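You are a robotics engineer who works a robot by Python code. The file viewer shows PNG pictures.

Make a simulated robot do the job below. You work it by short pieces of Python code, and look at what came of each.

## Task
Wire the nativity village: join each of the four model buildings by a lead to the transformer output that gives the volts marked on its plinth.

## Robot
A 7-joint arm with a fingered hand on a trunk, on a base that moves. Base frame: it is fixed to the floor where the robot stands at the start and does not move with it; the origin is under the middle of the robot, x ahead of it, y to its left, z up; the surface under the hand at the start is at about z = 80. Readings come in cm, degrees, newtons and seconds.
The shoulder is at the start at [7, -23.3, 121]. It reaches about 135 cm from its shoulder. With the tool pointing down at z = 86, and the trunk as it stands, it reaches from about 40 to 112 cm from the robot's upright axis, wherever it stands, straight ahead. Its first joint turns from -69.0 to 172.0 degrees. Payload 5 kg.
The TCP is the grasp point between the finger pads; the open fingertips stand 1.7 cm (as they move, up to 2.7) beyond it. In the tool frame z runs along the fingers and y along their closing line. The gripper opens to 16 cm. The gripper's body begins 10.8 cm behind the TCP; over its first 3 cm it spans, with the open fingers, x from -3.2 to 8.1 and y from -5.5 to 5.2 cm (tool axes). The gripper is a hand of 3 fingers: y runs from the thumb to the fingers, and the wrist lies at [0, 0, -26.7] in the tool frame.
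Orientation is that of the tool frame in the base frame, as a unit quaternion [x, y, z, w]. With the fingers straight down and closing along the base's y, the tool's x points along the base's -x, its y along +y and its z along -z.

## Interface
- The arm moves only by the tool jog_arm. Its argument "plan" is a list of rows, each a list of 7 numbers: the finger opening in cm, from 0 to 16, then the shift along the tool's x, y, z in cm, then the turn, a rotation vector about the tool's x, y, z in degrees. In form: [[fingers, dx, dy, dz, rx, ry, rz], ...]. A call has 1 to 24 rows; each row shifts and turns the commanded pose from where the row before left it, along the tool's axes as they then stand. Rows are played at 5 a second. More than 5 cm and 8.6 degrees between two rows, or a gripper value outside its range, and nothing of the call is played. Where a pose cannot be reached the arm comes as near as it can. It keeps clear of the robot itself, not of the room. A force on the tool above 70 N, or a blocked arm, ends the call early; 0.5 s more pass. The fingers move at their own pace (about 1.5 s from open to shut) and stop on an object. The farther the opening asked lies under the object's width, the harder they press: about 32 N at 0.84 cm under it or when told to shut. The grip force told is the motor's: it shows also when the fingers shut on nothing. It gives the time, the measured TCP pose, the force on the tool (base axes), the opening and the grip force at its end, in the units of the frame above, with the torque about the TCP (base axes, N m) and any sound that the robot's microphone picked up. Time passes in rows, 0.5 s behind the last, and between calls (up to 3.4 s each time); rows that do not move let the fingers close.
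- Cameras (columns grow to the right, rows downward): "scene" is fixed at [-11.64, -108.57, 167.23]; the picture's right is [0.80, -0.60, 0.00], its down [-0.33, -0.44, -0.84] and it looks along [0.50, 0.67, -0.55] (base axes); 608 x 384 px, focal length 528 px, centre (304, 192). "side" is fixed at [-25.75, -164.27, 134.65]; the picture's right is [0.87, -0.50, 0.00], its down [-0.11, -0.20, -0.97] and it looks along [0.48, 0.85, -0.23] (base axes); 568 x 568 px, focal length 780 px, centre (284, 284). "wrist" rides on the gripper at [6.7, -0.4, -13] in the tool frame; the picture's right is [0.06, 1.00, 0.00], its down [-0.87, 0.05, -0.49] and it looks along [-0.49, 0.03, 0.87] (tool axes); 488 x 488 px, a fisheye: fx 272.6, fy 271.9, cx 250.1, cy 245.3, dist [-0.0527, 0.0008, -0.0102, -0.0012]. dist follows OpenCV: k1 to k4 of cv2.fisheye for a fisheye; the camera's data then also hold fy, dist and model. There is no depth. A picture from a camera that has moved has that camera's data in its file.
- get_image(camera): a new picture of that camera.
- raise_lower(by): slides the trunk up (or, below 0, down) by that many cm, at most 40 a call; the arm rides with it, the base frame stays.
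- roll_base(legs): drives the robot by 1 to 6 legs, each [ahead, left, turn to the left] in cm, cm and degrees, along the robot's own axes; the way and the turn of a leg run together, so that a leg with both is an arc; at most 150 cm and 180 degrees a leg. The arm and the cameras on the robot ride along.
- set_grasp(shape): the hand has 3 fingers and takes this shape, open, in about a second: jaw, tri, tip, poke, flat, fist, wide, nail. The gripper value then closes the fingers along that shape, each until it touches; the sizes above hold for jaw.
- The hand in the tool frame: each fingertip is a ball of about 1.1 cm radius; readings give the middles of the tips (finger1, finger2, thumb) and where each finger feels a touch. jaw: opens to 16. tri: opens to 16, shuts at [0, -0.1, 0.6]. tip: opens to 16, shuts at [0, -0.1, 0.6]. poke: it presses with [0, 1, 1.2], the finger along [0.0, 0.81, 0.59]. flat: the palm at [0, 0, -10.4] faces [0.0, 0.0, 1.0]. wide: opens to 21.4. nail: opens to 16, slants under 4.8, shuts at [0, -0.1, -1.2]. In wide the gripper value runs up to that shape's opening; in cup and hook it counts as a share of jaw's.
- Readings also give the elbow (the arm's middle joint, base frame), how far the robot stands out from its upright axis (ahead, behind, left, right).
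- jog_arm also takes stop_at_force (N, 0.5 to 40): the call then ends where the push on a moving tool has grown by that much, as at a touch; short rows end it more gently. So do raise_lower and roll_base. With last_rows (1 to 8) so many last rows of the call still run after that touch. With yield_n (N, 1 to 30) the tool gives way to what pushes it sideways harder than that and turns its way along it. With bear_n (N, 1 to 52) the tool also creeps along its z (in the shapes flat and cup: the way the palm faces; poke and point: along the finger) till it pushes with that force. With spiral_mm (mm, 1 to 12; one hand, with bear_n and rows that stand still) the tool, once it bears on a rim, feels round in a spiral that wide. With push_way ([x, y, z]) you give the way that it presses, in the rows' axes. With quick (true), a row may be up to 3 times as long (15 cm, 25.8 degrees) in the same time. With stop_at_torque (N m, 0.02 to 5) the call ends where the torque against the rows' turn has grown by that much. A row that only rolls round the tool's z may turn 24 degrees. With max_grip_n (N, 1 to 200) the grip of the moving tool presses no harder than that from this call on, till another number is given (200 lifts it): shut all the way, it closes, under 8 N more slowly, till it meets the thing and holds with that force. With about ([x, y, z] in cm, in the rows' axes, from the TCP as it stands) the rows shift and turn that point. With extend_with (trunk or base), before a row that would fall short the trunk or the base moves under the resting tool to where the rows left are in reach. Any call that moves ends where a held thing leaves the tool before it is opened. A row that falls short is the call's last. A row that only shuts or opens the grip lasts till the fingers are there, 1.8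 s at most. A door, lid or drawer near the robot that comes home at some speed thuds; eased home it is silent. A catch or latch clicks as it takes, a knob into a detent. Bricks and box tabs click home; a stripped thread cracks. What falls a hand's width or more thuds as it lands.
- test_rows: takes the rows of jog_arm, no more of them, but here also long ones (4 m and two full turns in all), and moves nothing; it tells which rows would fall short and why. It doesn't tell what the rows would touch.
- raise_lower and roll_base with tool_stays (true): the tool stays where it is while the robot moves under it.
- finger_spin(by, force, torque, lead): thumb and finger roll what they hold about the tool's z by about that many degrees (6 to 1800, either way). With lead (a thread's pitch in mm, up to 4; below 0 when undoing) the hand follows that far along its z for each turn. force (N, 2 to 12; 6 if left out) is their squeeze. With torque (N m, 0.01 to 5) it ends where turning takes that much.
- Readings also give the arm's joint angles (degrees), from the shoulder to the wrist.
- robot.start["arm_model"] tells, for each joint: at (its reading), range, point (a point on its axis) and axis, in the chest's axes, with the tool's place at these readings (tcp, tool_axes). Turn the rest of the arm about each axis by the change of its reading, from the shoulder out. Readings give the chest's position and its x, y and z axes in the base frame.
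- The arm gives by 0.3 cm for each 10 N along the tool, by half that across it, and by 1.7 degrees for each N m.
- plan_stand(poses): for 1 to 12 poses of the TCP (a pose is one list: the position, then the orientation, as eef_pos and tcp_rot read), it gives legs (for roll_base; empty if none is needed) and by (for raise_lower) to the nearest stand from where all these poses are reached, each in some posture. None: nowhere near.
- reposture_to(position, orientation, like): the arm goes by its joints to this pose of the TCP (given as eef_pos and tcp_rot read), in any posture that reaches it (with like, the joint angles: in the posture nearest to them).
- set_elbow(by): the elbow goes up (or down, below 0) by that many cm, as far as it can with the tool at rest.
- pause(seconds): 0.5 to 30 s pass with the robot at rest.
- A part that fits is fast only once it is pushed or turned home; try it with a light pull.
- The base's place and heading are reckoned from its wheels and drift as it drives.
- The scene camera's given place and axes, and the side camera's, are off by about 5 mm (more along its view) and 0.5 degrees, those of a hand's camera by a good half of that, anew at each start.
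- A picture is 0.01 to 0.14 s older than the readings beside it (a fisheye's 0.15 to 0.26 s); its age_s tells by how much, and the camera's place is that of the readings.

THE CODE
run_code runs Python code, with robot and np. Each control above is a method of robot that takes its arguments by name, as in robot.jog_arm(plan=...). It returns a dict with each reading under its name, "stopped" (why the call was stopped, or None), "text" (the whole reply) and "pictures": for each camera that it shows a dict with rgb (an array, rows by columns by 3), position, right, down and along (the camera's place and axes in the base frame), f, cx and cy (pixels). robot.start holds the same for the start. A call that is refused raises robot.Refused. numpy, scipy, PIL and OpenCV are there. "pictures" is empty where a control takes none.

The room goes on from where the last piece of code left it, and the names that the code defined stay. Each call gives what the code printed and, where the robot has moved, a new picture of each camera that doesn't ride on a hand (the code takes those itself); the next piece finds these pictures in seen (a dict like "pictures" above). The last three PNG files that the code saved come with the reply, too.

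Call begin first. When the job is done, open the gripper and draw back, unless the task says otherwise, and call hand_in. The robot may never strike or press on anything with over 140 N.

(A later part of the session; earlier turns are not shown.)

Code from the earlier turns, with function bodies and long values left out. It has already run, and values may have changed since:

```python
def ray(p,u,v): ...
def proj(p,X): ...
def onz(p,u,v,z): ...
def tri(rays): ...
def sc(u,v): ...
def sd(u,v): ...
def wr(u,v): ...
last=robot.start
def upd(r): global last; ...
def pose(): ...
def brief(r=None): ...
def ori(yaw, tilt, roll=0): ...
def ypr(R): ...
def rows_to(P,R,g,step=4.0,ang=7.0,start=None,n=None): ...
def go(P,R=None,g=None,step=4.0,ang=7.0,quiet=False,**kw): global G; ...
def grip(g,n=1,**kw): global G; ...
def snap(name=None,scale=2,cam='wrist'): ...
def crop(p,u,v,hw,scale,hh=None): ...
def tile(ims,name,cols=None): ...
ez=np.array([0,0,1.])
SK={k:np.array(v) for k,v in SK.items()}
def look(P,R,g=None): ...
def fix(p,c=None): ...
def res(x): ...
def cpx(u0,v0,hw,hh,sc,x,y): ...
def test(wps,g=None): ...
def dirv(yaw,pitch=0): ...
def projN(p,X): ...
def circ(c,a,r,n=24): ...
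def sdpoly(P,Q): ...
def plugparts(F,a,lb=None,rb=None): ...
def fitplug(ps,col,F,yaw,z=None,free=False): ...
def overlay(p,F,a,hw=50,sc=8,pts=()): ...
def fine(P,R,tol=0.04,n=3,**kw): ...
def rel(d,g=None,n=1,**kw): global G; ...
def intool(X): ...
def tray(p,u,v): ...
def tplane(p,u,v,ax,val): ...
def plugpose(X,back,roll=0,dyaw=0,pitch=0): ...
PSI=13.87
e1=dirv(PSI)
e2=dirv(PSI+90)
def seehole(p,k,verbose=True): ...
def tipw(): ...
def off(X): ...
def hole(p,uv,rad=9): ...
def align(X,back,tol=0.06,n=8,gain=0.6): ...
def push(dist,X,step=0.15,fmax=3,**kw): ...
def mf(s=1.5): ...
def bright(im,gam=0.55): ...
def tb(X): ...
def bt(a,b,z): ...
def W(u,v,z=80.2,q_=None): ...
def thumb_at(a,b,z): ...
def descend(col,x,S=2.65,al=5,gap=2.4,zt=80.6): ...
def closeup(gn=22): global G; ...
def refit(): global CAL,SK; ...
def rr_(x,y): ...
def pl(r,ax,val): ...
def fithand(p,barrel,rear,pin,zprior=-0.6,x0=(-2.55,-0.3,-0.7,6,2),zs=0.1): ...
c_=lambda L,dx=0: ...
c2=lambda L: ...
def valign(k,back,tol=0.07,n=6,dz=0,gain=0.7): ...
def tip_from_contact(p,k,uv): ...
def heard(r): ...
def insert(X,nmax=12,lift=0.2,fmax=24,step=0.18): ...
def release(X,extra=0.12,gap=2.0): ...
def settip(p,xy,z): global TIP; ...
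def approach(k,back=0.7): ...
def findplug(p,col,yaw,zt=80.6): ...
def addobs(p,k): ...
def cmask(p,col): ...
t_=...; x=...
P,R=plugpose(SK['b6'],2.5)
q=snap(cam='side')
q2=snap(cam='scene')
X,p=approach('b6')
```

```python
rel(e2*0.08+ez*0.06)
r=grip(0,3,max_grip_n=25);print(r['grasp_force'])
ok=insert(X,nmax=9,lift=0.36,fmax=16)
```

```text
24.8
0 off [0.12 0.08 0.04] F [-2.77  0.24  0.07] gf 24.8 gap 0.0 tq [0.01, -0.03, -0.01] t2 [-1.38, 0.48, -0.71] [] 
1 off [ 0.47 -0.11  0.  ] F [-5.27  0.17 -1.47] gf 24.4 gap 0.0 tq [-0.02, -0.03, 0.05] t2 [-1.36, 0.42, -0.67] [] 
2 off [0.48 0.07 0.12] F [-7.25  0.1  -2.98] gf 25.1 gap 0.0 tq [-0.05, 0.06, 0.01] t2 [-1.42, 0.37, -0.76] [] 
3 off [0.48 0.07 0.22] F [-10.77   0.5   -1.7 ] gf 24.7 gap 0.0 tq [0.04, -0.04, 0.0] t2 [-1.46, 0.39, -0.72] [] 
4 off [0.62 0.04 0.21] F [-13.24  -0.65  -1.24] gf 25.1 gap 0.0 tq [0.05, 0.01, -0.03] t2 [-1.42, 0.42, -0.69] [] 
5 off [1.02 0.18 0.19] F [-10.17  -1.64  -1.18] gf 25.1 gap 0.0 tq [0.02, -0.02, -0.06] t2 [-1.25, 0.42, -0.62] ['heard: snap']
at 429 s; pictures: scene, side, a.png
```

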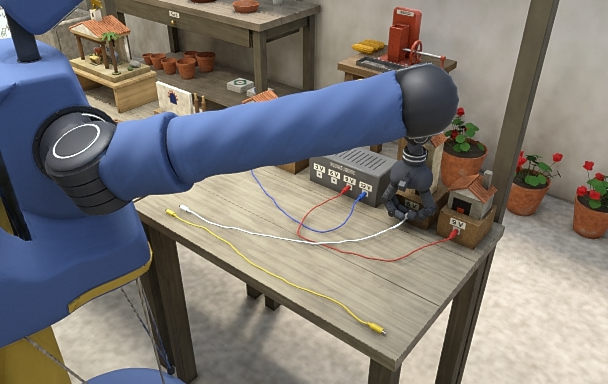

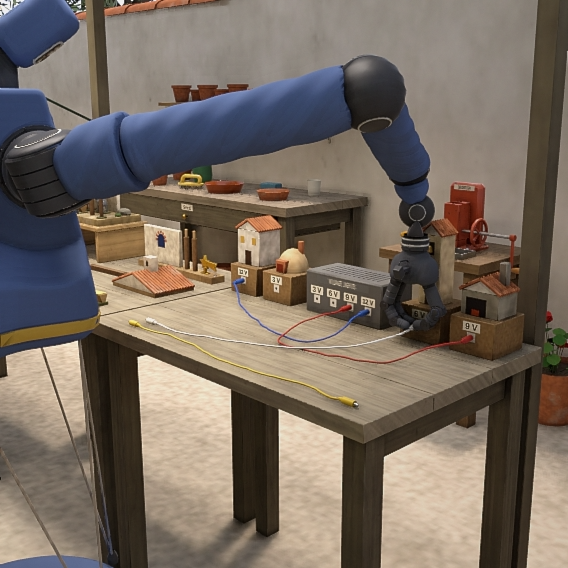

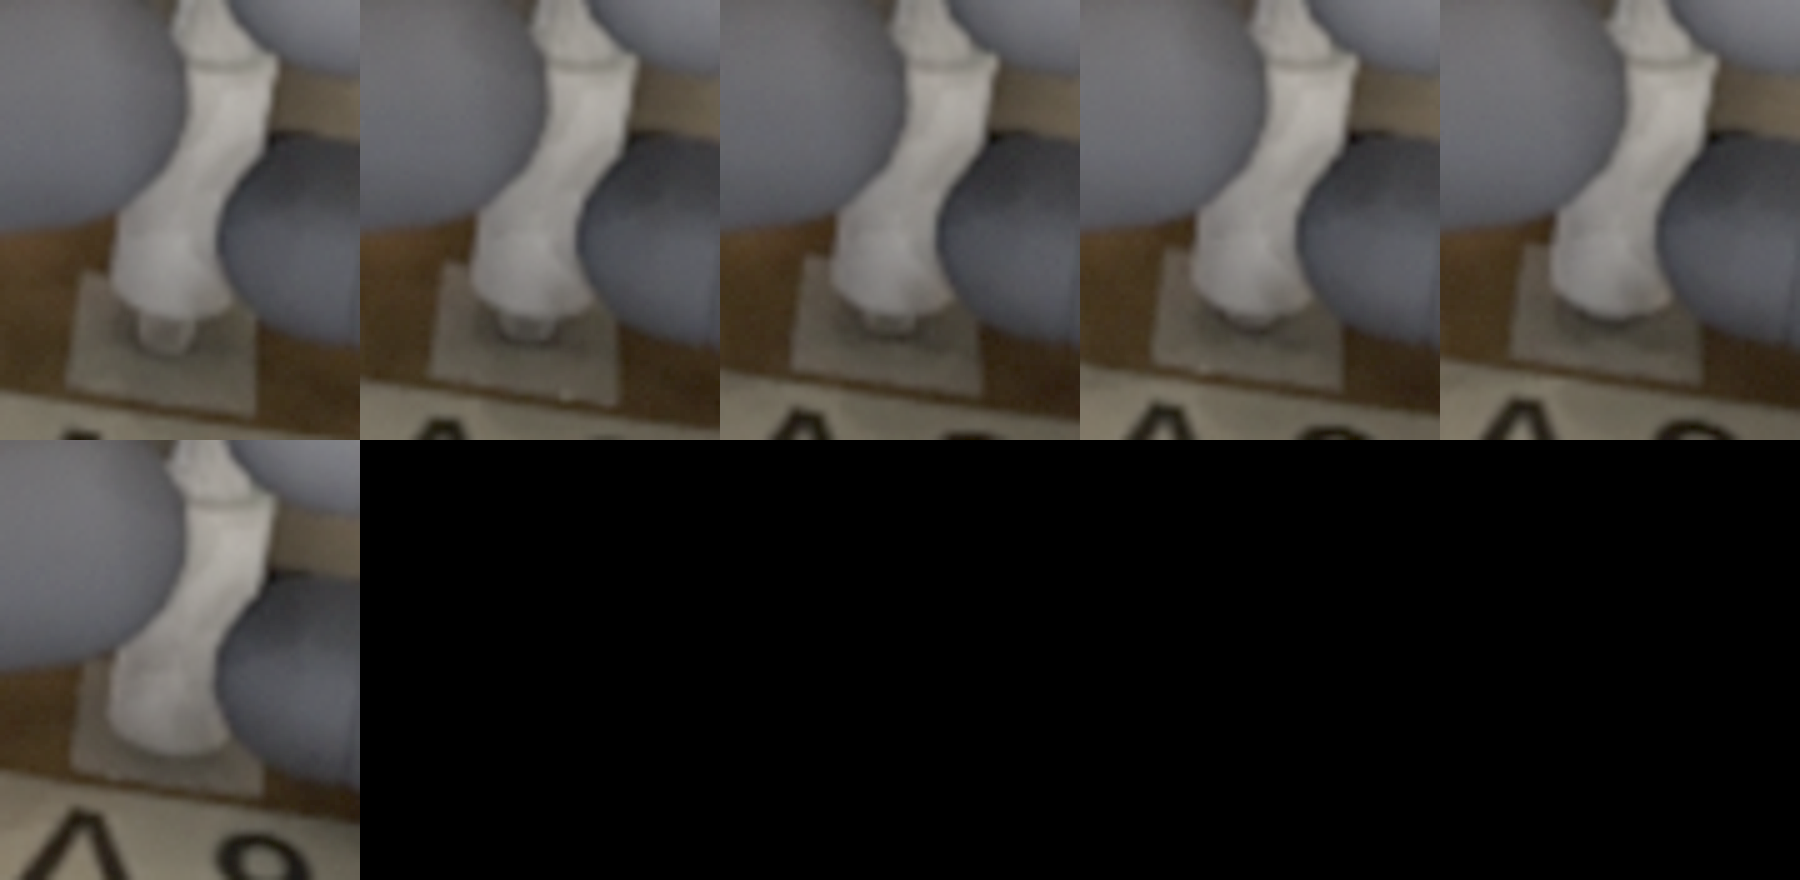

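```python
p=release(X,extra=0.12,gap=2.1)
go(pose()[0]-e1*8+ez*4,ori(PSI,0),g=3.3)
test([([55,-10,93],ori(50,0)),([37,10,87],ori(108,0)),([37,10,79.9],ori(108,0))])
test([([55,-10,93],ori(50,0)),([32,10.6,87],ori(108,0)),([32,10.6,79.9],ori(108,0))])
```

```text
seat [-13.21  -0.86  -0.79] [1.03 0.17 0.2 ] []
[-9.78 -1.39  0.75] [1.03 0.19 0.18] []
[-7.05 -2.76  0.39] [1.03 0.2  0.18] []
[-4.57 -2.46 -0.26] [1.03 0.2  0.19] []
[-2.08 -0.32 -0.37] [1.02 0.18 0.21] []
[ 3.59  0.14 -0.98] [1.01 0.18 0.23] []
2.1 None []
t 437.6 pos [80.6, -33.06, 84.96] ypr [20.98  0.11 -0.02] F [-0.4, 0.1, -0.7] gap 2.1 gf 0.1 stop None
t 439.1 pos [79.07, -33.56, 87.43] ypr [20.87  0.11 -0.02] F [0.0, 0.6, 0.0] gap 2.1 gf 0.0 stop None
t 440.7 pos [71.45, -35.45, 91.45] ypr [13.9   0.24  0.09] F [-0.1, 0.2, 0.1] gap 3.13 gf 0.0 stop None
5 every row is in reach
fingertips at the last pose, as now bent (base frame): [[34.8, 7.7, 81.2], [33.9, 10.6, 81.4], [39.7, 10.9, 81.4]]
5 every row is in reach
fingertips at the last pose, as now bent (base frame): [[29.8, 8.3, 81.3], [28.9, 11.2, 81.4], [34.7, 11.5, 81.5]]
at 441 s; pictures: scene, side, w.png
```

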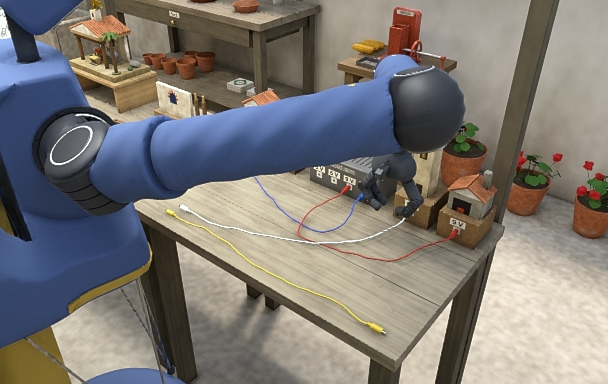

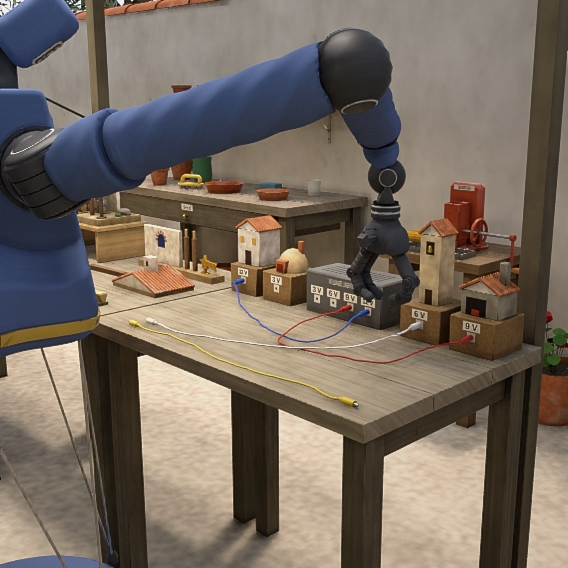

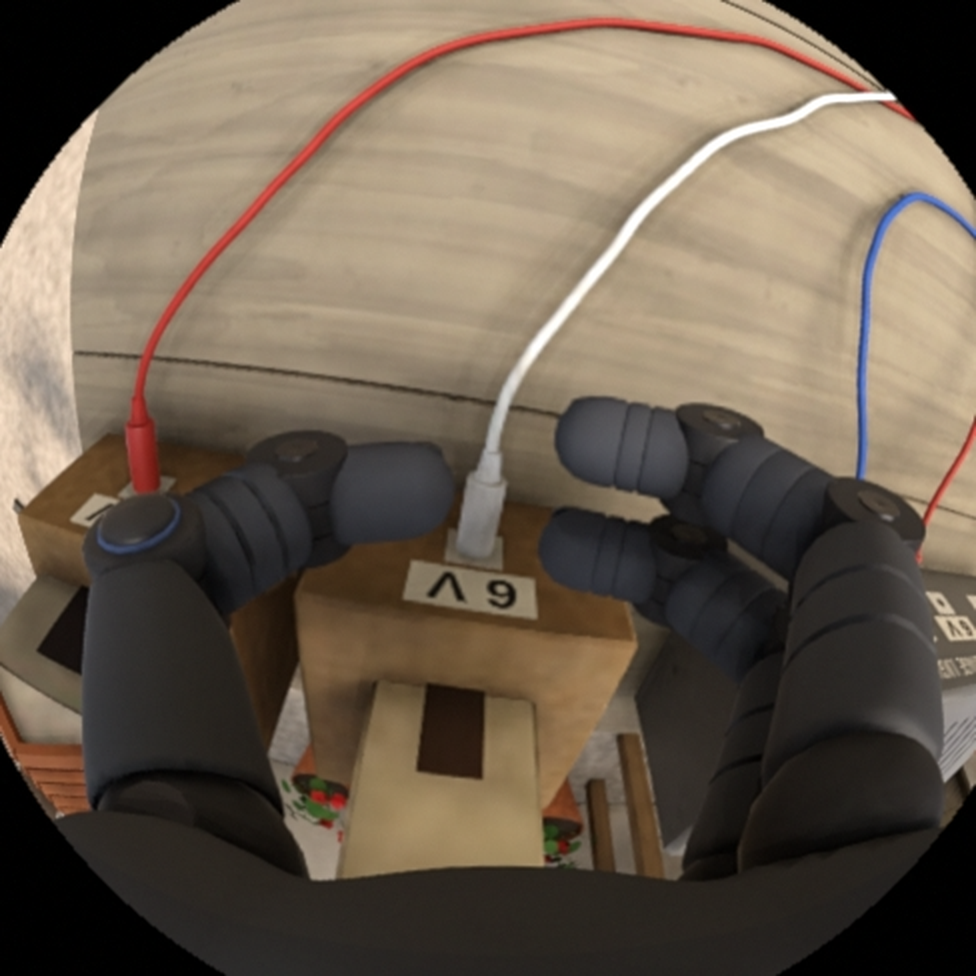

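```python
go([55,-10,93],ori(50,0))
go([40,6,91],ori(95,0))
go([37,9,87],ori(106,0));upd(robot.pause(seconds=.7))
p=snap('w.png');print(last['text'])
```

```text
t 443.4 pos [54.79, -9.98, 93.15] ypr [49.8  -0.22  0.35] F [0.3, -0.3, 0.4] gap 3.16 gf 0.1 stop None
t 445.4 pos [40.11, 5.78, 91.05] ypr [94.94  0.31 -0.34] F [0.0, -0.2, -0.2] gap 3.16 gf 0.1 stop None
t 446.3 pos [36.86, 9.01, 86.99] ypr [106.17  -0.34   0.46] F [0.6, 0.2, 0.1] gap 3.16 gf 0.1 stop None
t: 447.0
eef_pos: [36.87, 9.06, 86.98]
tcp_rot: [0.799, -0.601, 0.0, 0.005]
contact_force: [-0.7, 0.3, -0.3]
mean force: [0.07, -0.37, -0.25]
wrist_torque: [-0.02, -0.03, 0.01]
finger_gap: 3.16
grasp_force: 0.0
shape: nail
fingertips: [[1.47, 2.74, -1.09], [-1.5, 2.7, -1.12], [0.04, -2.87, -1.23]]
joint angles: [113.0, 1.9, -105.8, 139.1, -63.3, 4.7, 28.9]
elbow: [59.36, -21.57, 141.85]
trunk travel left (down, up): [-60.1, 33.9]
robot x, y, heading: [0.1, 0.1, 0.2]
stands out: [69.7, 28.0, 28.0, 31.5]
chest position: [0.4, -0.09, 121.1]
chest axes: [[1.0, 0.0001, -0.0039], [-0.0001, 1.0, 0.0015], [0.0039, -0.0015, 1.0]]
at 447 s; pictures: scene, side, w.png
```

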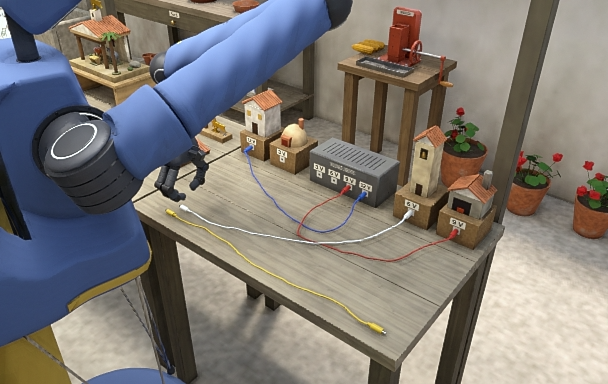

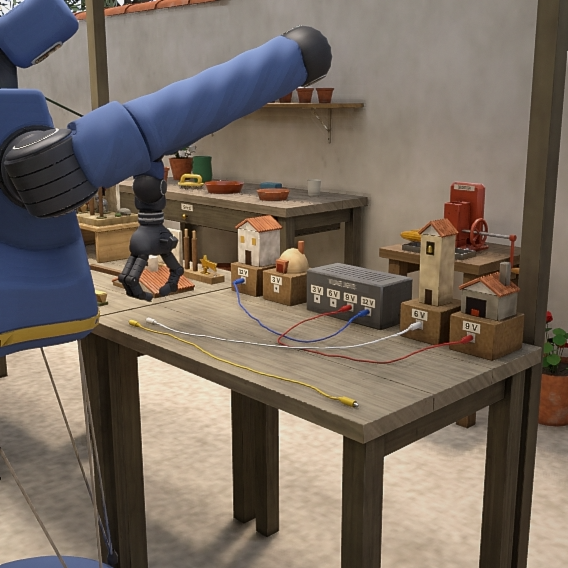

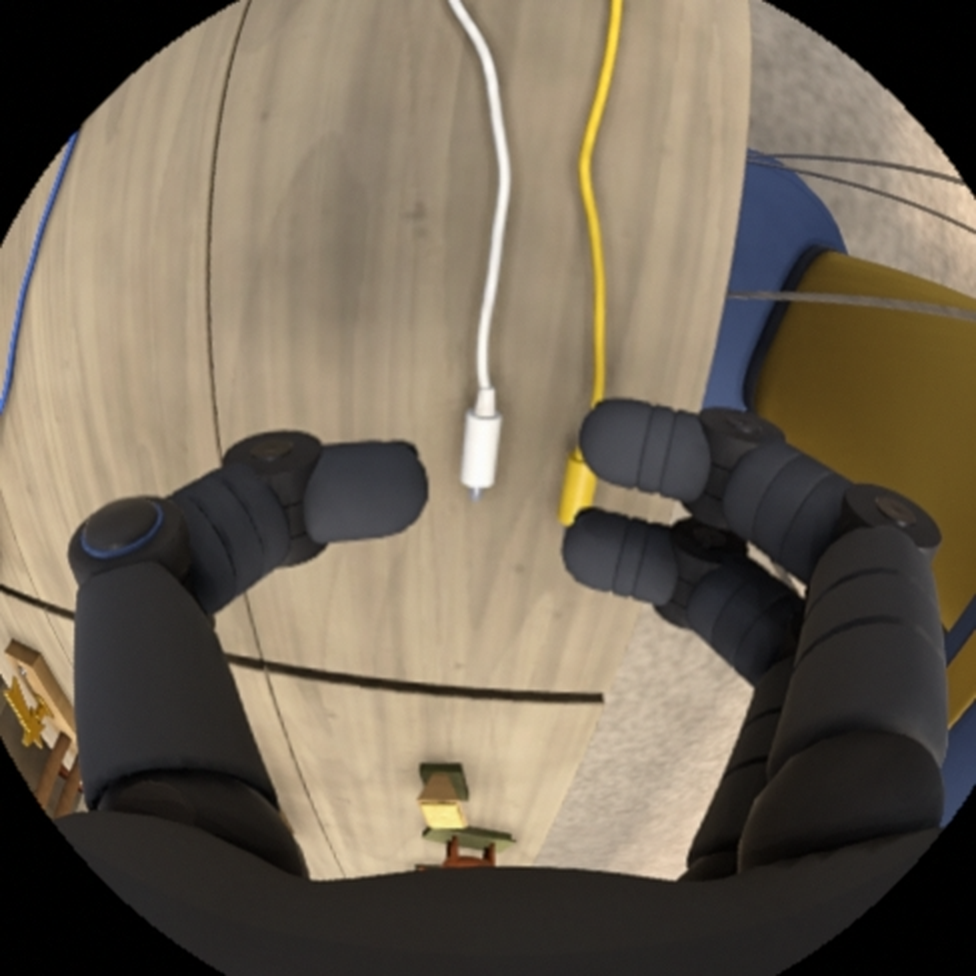

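```python
q=fix(p)
xw=fitplug([p],'white',W(478,483,80.6,q),104,z=80.6)
print(xw,tb(xw[:3]),tb(W(574,520,80.6,q)),tb(W(584,455,80.6,q)),tb(W(599,380,80.3,q)),tb(W(484,350,80.3,q)))
upd(robot.set_grasp(shape='jaw'));r=grip(9,3);f2=np.array(r['fingertips'][1]);print(f2)
R=ori(PSI+90,0,0)
def fing_at(a,b,z): return bt(a,b,z)-R.apply(f2)
w_=tb(xw[:3])
go(fing_at(w_[0]-2.05,w_[1]-1.7,83.6),R,step=2);upd(robot.pause(seconds=.5))
p=snap();crop(p,320,250,90,5).save('a.png')
```

```text
[ 36.39  12.92  80.6  103.14   2.74   0.63] [38.42  3.82 80.6 ] [34.26  5.23 80.6 ] [34.37  2.23 80.6 ] [34.25 -0.79 80.3 ] [38.62 -1.45 80.3 ]
[-1.51  5.58  0.67]
t 451.8 pos [40.69, 10.71, 84.18] ypr [104.13  -0.02  -0.16] F [-0.2, -0.7, 0.4] gap 9.06 gf 0.0 stop None
at 452 s; pictures: scene, side, a.png
```

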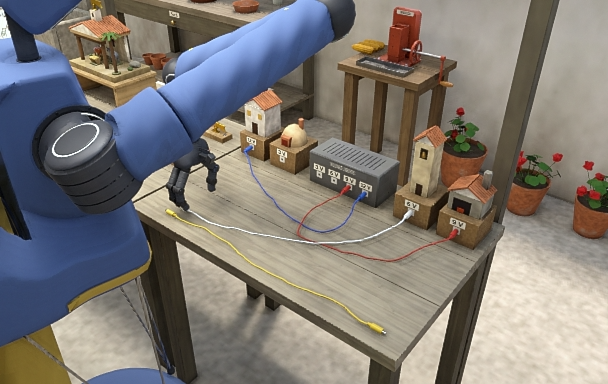

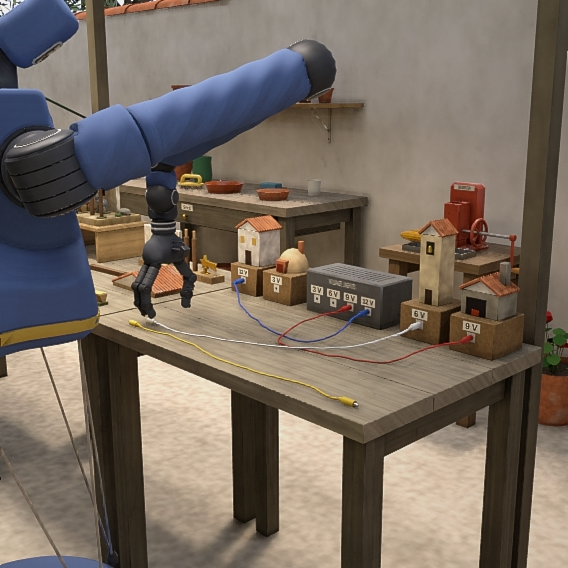

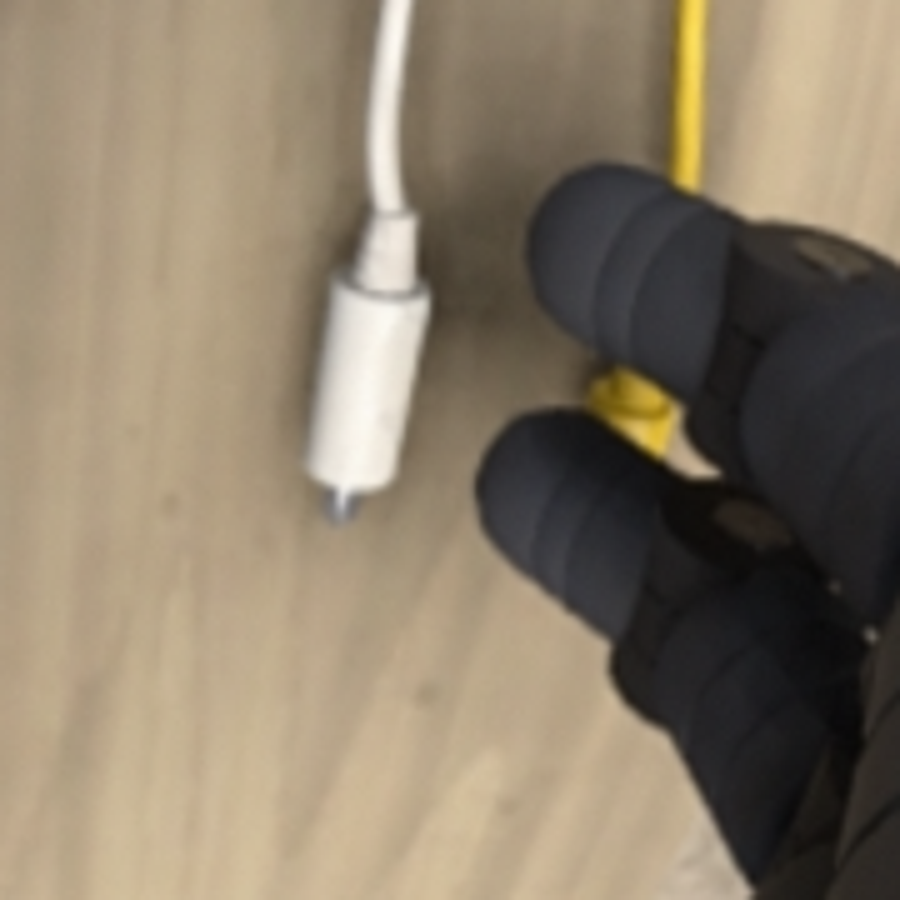

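```python
r=go(fing_at(w_[0]-2.0,w_[1]-1.7,81.42),R,step=0.35,stop_at_force=3);print(r.get('touch'))
if r['stopped']: rel(ez*0.15)
r=rel(e1*4.3-e2*0.3,n=8,stop_at_force=6);brief();print(r.get('touch'))
rel(-e1*0.4);rel(ez*6,n=3)
upd(robot.set_grasp(shape='nail'));grip(3.3,2)
go(bt(42.3,0.8,86),ori(106,0));upd(robot.pause(seconds=.7))
p=snap('w.png')
```

```text
t 454.2 pos [40.49, 10.72, 82.12] ypr [103.65   0.02   0.16] F [0.0, -0.5, -0.5] gap 9.06 gf 0.0 stop None
None
t 456.3 pos [44.79, 11.39, 82.26] ypr [103.65  -0.05   0.25] F [0.6, -0.4, -0.2] gap 9.07 gf 0.0 stop None
None
t 462.4 pos [41.01, 10.93, 86.18] ypr [106.01   0.16  -0.02] F [-0.8, -0.2, -0.3] gap 3.39 gf 0.2 stop None
at 463 s; pictures: scene, side, w.png
```

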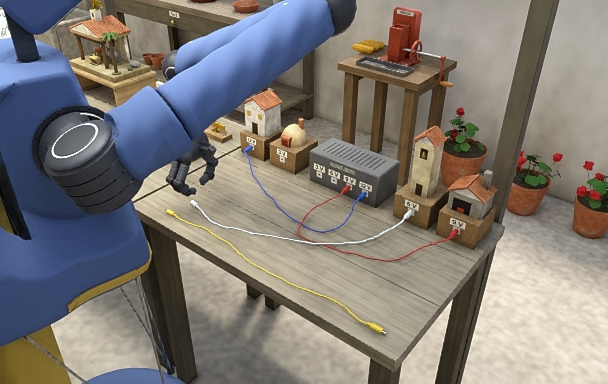

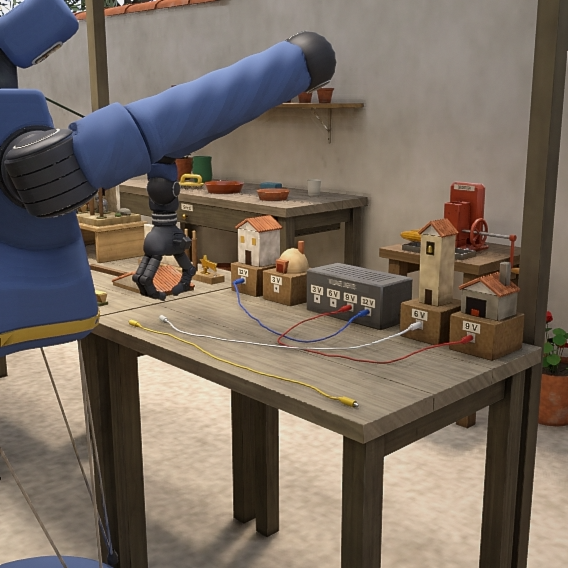

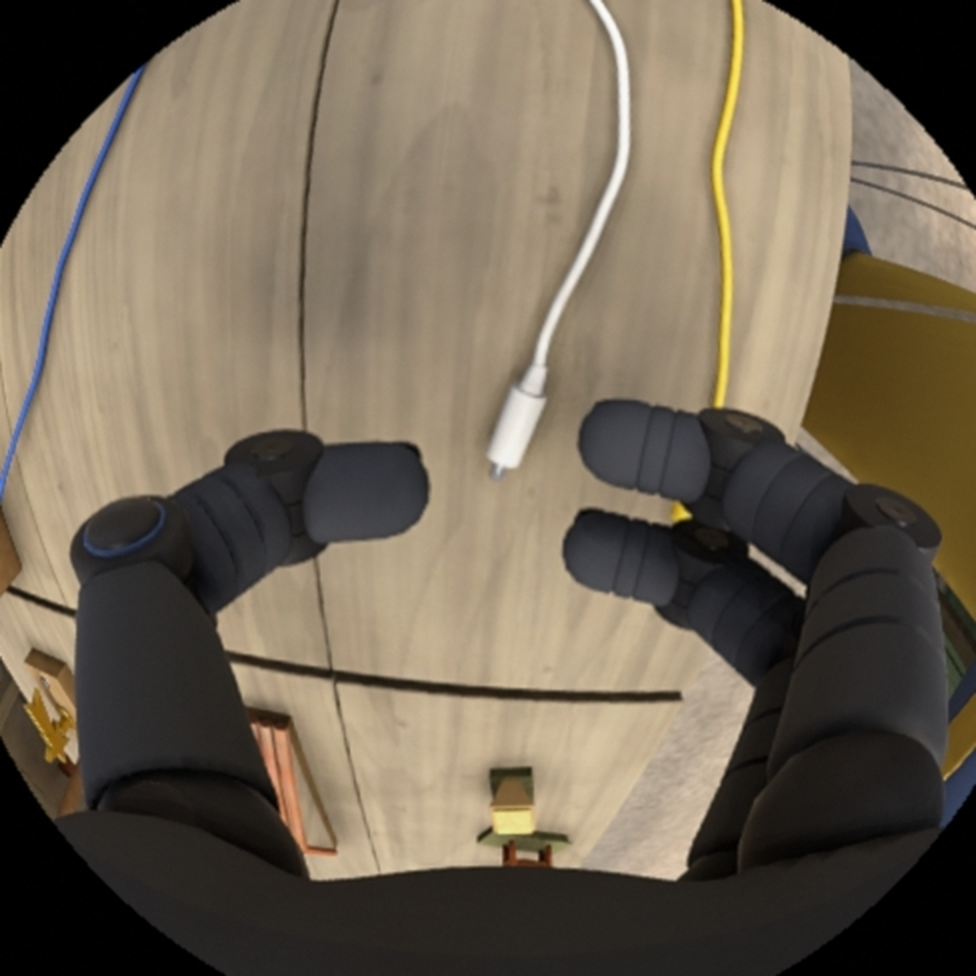

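```python
x=fitplug([p],'white',W(503,462,80.6,fix(p)),87,z=80.6);print(x)
x=descend('white',x,S=2.72,gap=2.5)
```

```text
[39.94 13.49 80.6  90.68  2.74  0.61]
t 464.0 pos [40.0, 10.91, 82.29] ypr [95.84 -0.42 -0.22] F [-0.7, 0.6, 0.9] gap 2.63 gf 0.0 stop None
t 465.1 pos [40.0, 10.6, 80.89] ypr [94.78  0.01  0.32] F [-0.5, -0.5, 0.6] gap 2.43 gf 0.1 stop None
t 467.2 pos [39.94, 10.59, 79.8] ypr [95.03  0.01  0.16] F [-0.1, 0.1, 0.3] gap 2.43 gf 0.0 stop stopped in row 8: the force on the tool changed by as much as was asked; the commanded pose now lies on the row's line, as far along as the tool got
None
fit [40.06 13.56 80.52 89.87  2.72  0.57] tool [-2.95 -0.38 -0.72] al 5.160940719512936 corr [0.12 0.25 0.  ]
fit [40.   13.52 80.61 89.99  2.72  0.58] tool [-2.57 -0.19 -0.72] al 5.0376871499200035 corr [-0.03 -0.14  0.  ]
fit [39.99 13.48 80.67 89.84  2.72  0.57] tool [-2.72 -0.3  -0.72] al 5.188648664589692 corr [0.06 0.02 0.  ]
at 470 s; pictures: scene, side, a.png
```

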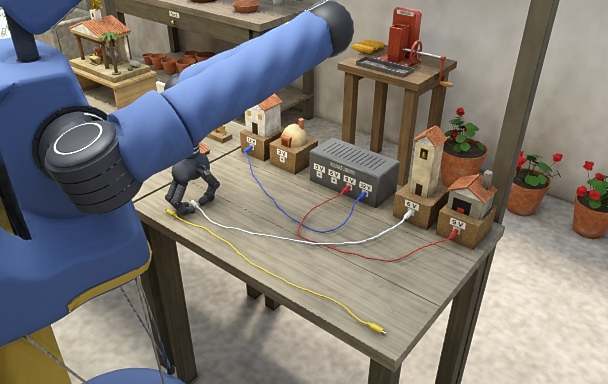

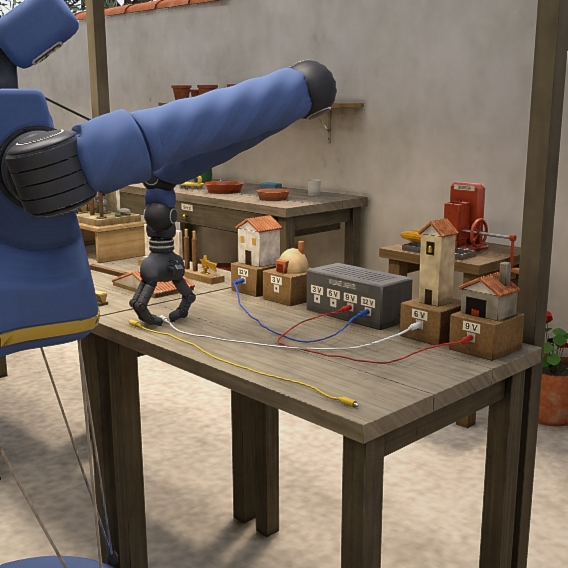

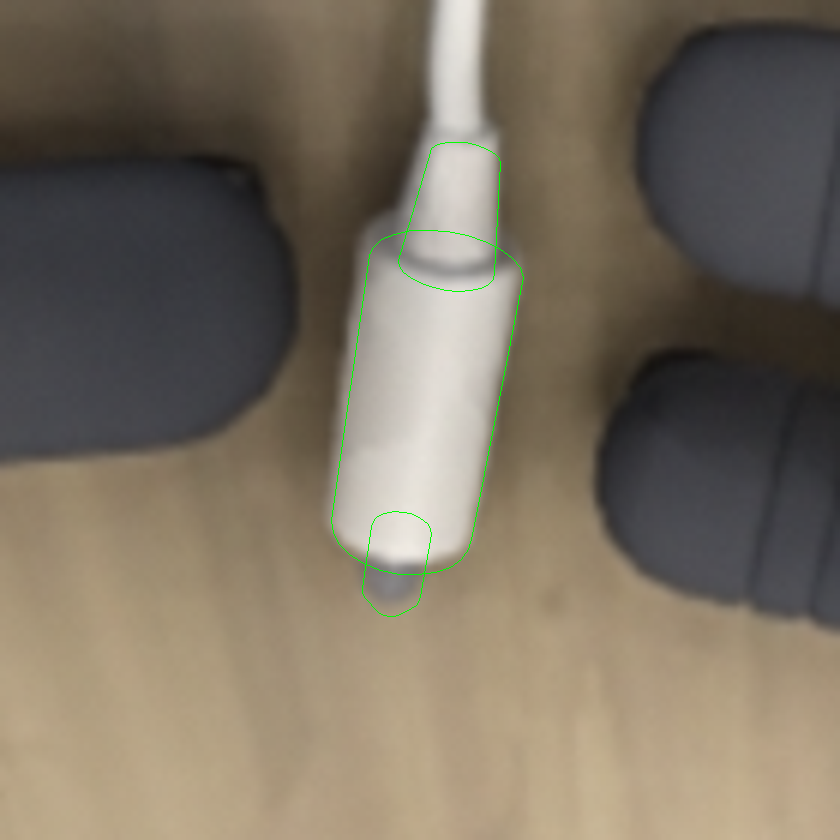

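```python
PP=closeup(22)
```

```text
0.5 [[1.34, 0.29, -0.91], [-1.35, 0.37, -0.88], [-0.14, -0.7, -1.0]] [39.93, 10.72, 79.93]
0.39 [[1.14, 0.3, -0.43], [-1.38, 0.26, -0.81], [-0.32, -0.71, -0.59]] None
0.24 [[1.0, 0.24, -0.4], [-1.22, 0.44, -0.53], [-0.44, -0.67, -0.52]] 22.4
0.24 [[0.97, 0.18, -0.38], [-1.2, 0.31, -0.53], [-0.42, -0.75, -0.49]] [[1.51, 0.99, -1.25], [-1.53, 1.06, -1.23], [-0.05, -1.47, -1.24]]
at 478 s; pictures: scene, side, a.png
```

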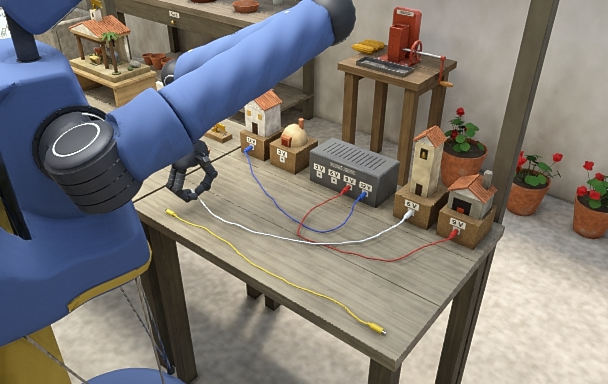

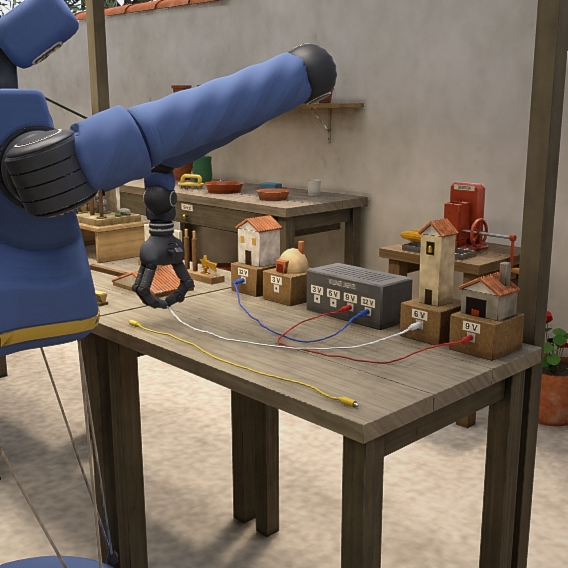

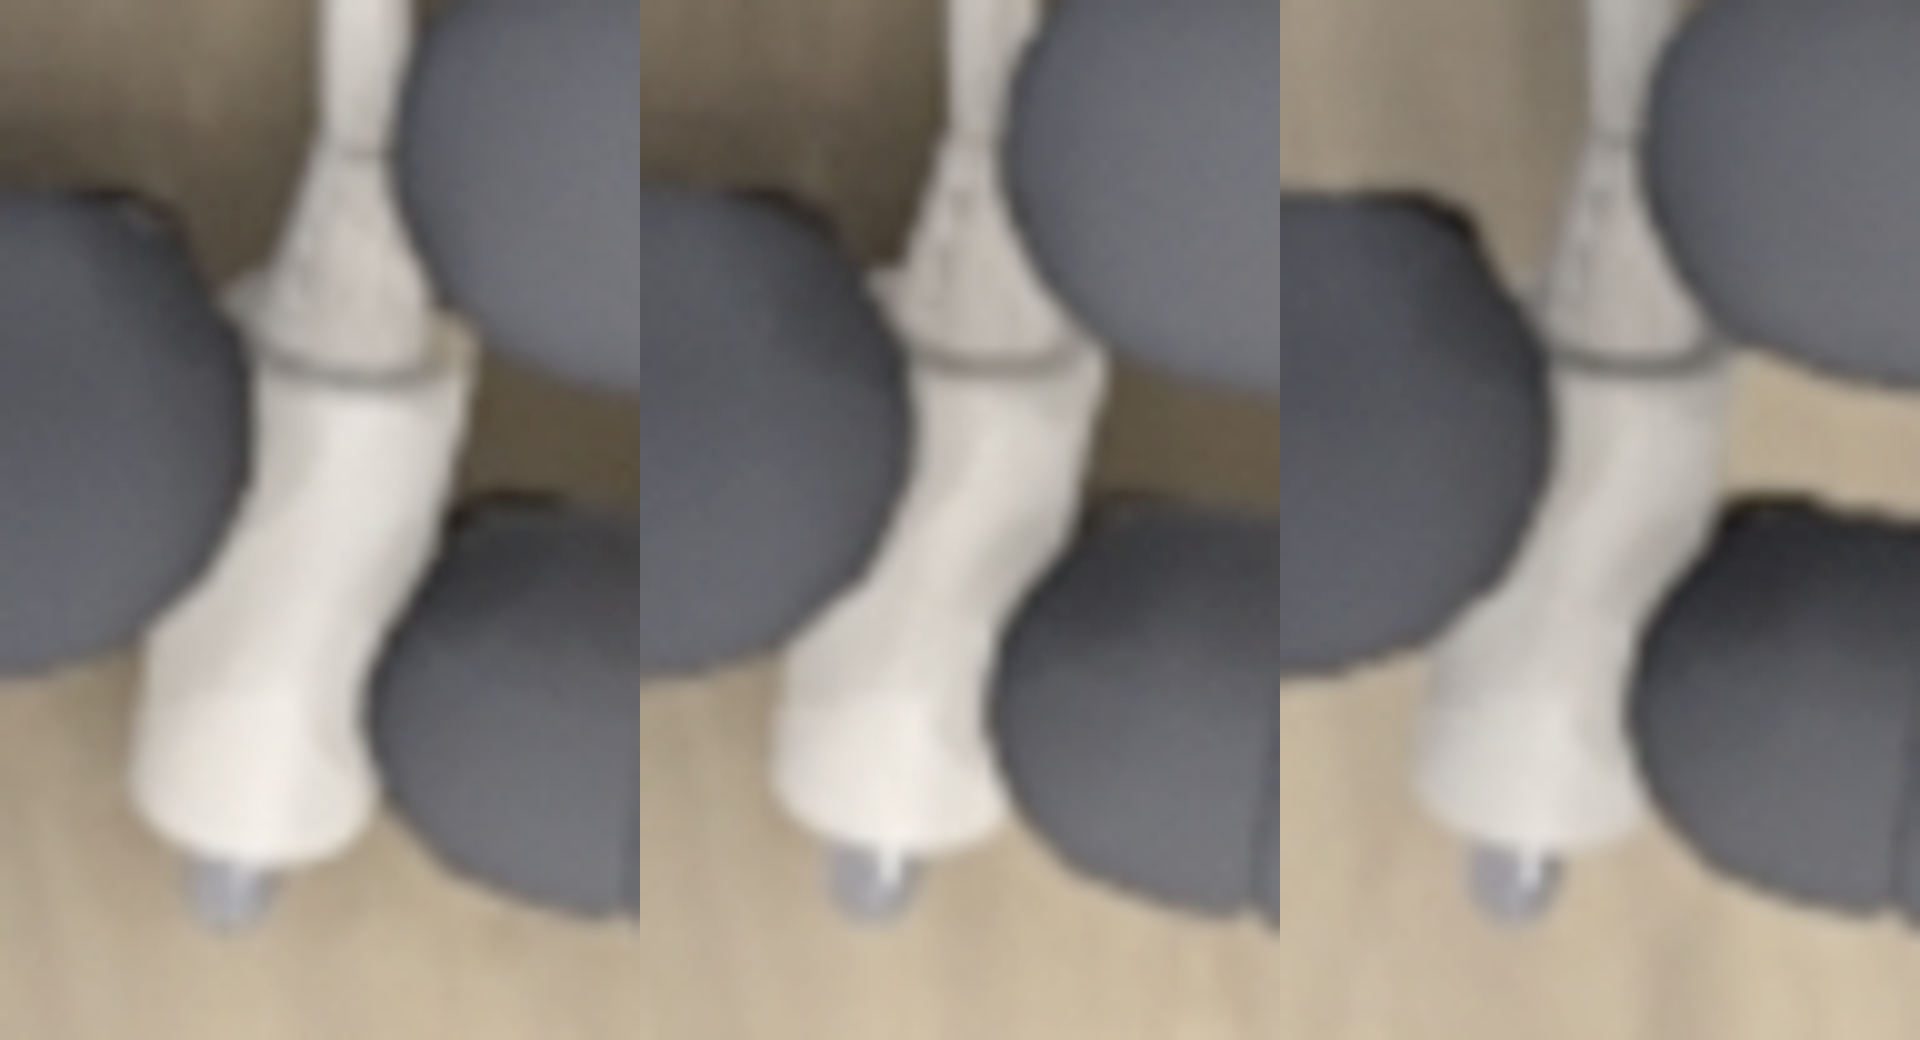

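```python
TIP=np.array([-3.65,-0.35,-0.6]);AL=6
go(bt(52,-5,88),ori(60,0),step=1.3,ang=5)
go(bt(60,-16,88),ori(30,0),step=1.3,ang=5)
P,R=plugpose(SK['t6'],3.5,roll=-5)
go(P+ez*3,R,step=1.3,ang=5,stop_at_force=6)
upd(robot.pause(seconds=.5));print(last['touch'],last['finger_gap'],last['grasp_force'])
p=snap('w.png')
```

```text
t 480.7 pos [51.79, 7.72, 87.94] ypr [60.    0.08 -0.31] F [0.2, 0.2, -0.9] gap 0.24 gf 21.8 stop None
t 483.4 pos [61.95, -1.52, 87.75] ypr [29.91  0.17  0.19] F [-0.3, -0.5, -1.0] gap 0.2 gf 21.7 stop None
t 488.5 pos [70.81, -8.31, 86.59] ypr [19.73 -0.28 -4.96] F [0.3, -0.1, -0.5] gap 0.2 gf 22.3 stop None
[[0.97, 0.26, -0.47], [-1.22, 0.38, -0.65], [-0.38, -0.71, -0.46]] 0.2 21.9
at 489 s; pictures: scene, side, w.png
```

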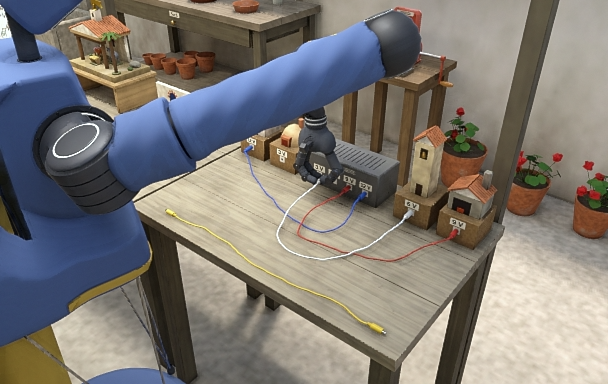

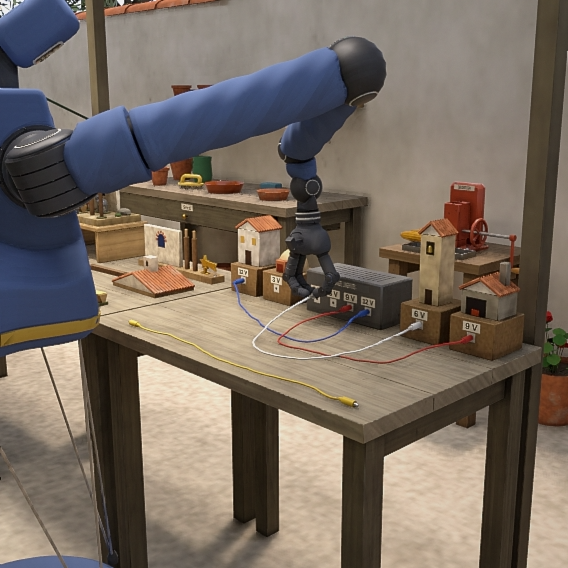

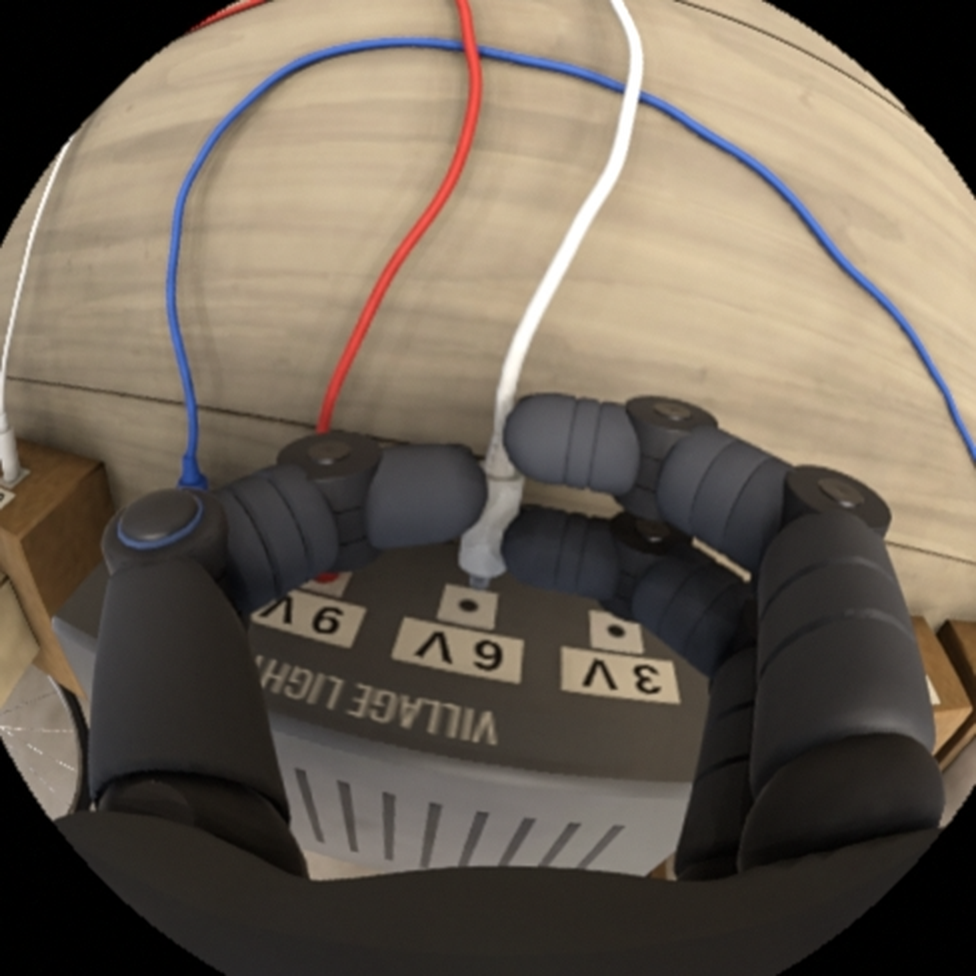

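```python
P,R=plugpose(SK['t6'],2.0,roll=-5)
go(P,R,step=0.8,stop_at_force=4)
upd(robot.pause(seconds=.5));p=snap();print(last['touch'])
bright(crop(p,243,275,42,10,58),.7).save('a.png');seehole(p,'t6')
```

```text
t 490.9 pos [72.24, -8.09, 83.49] ypr [19.86 -0.68 -5.23] F [0.2, -0.6, -0.9] gap 0.2 gf 21.5 stop None
[[0.96, 0.16, -0.43], [-1.2, 0.41, -0.56], [-0.43, -0.71, -0.52]]
hole px [232.73 321.14] pred [233.69 320.32] on face de2,dz -0.04777849869138706 0.08695680218818325
at 491 s; pictures: scene, side, a.png
```

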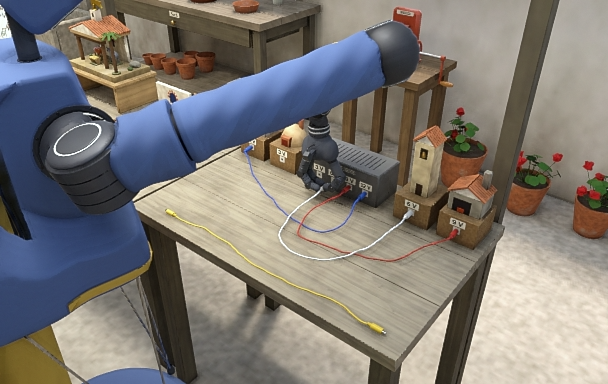

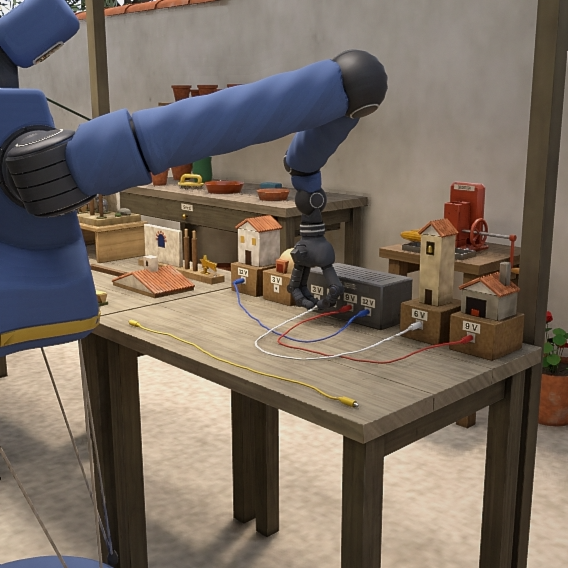

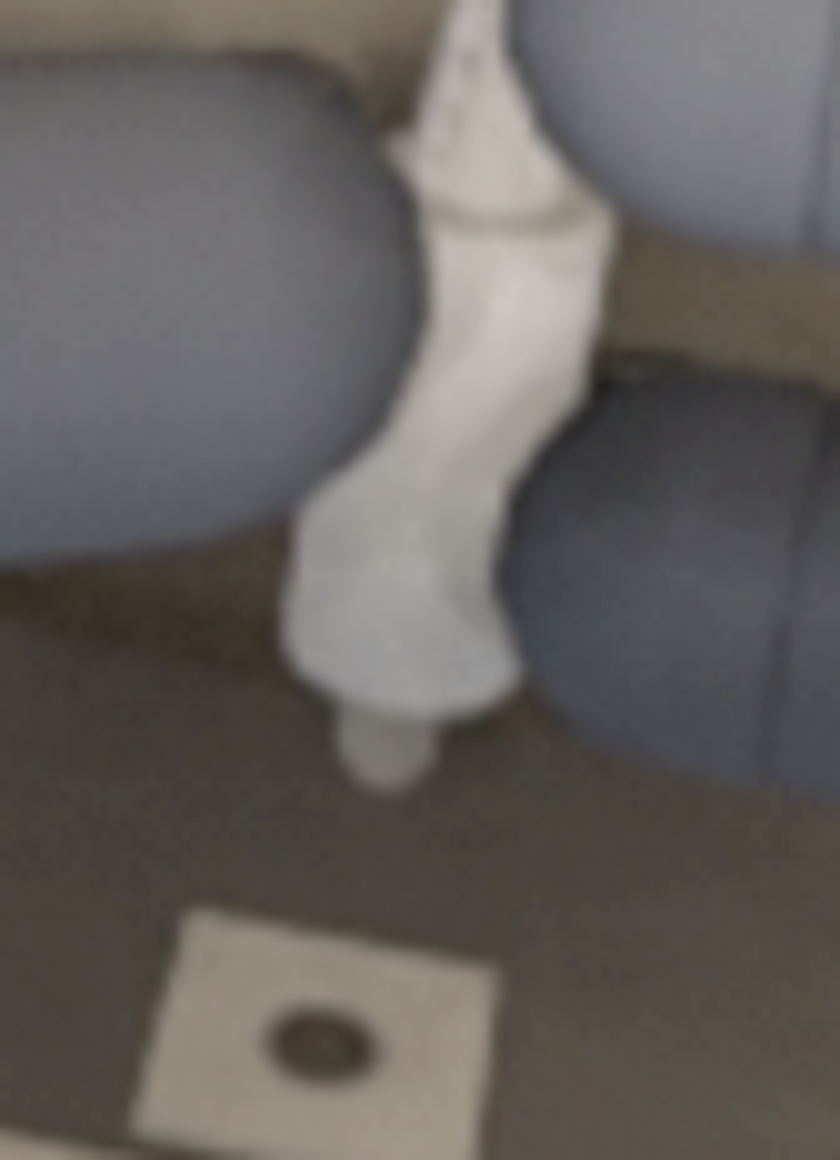

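```python
for k in ['t6','t3']: t_=tb(SK[k]);SK[k]=bt(73.98,t_[1],83.92)
settip(p,(385,797),-0.7)
X,p=approach('t6')
```

```text
TIP [-3.43 -0.32 -0.7 ]
  vis off [-1.   -0.08 -0.23]
  vis off [-0.96 -0.03 -0.03]
  vis off [-0.63  0.13  0.09]
  vis off [-0.75 -0.19 -0.16]
  vis off [-0.66  0.08  0.04]
  vis off [-0.66  0.08  0.04]
off [-0.14  0.27  0.12] F(e1,e2,z) [ 0.85 -1.96 -0.3 ] gap 0.15 touch [[0.95, 0.24, -0.4], [-1.23, 0.41, -0.48], [-0.44, -0.71, -0.61]] stopped in row 9: the force on the tool changed by as much as was asked; the commanded pose now lies on the row's line, as far along as the tool got []
[ 0.24 -1.24  0.39]
at 501 s; pictures: scene, side, a.png
```

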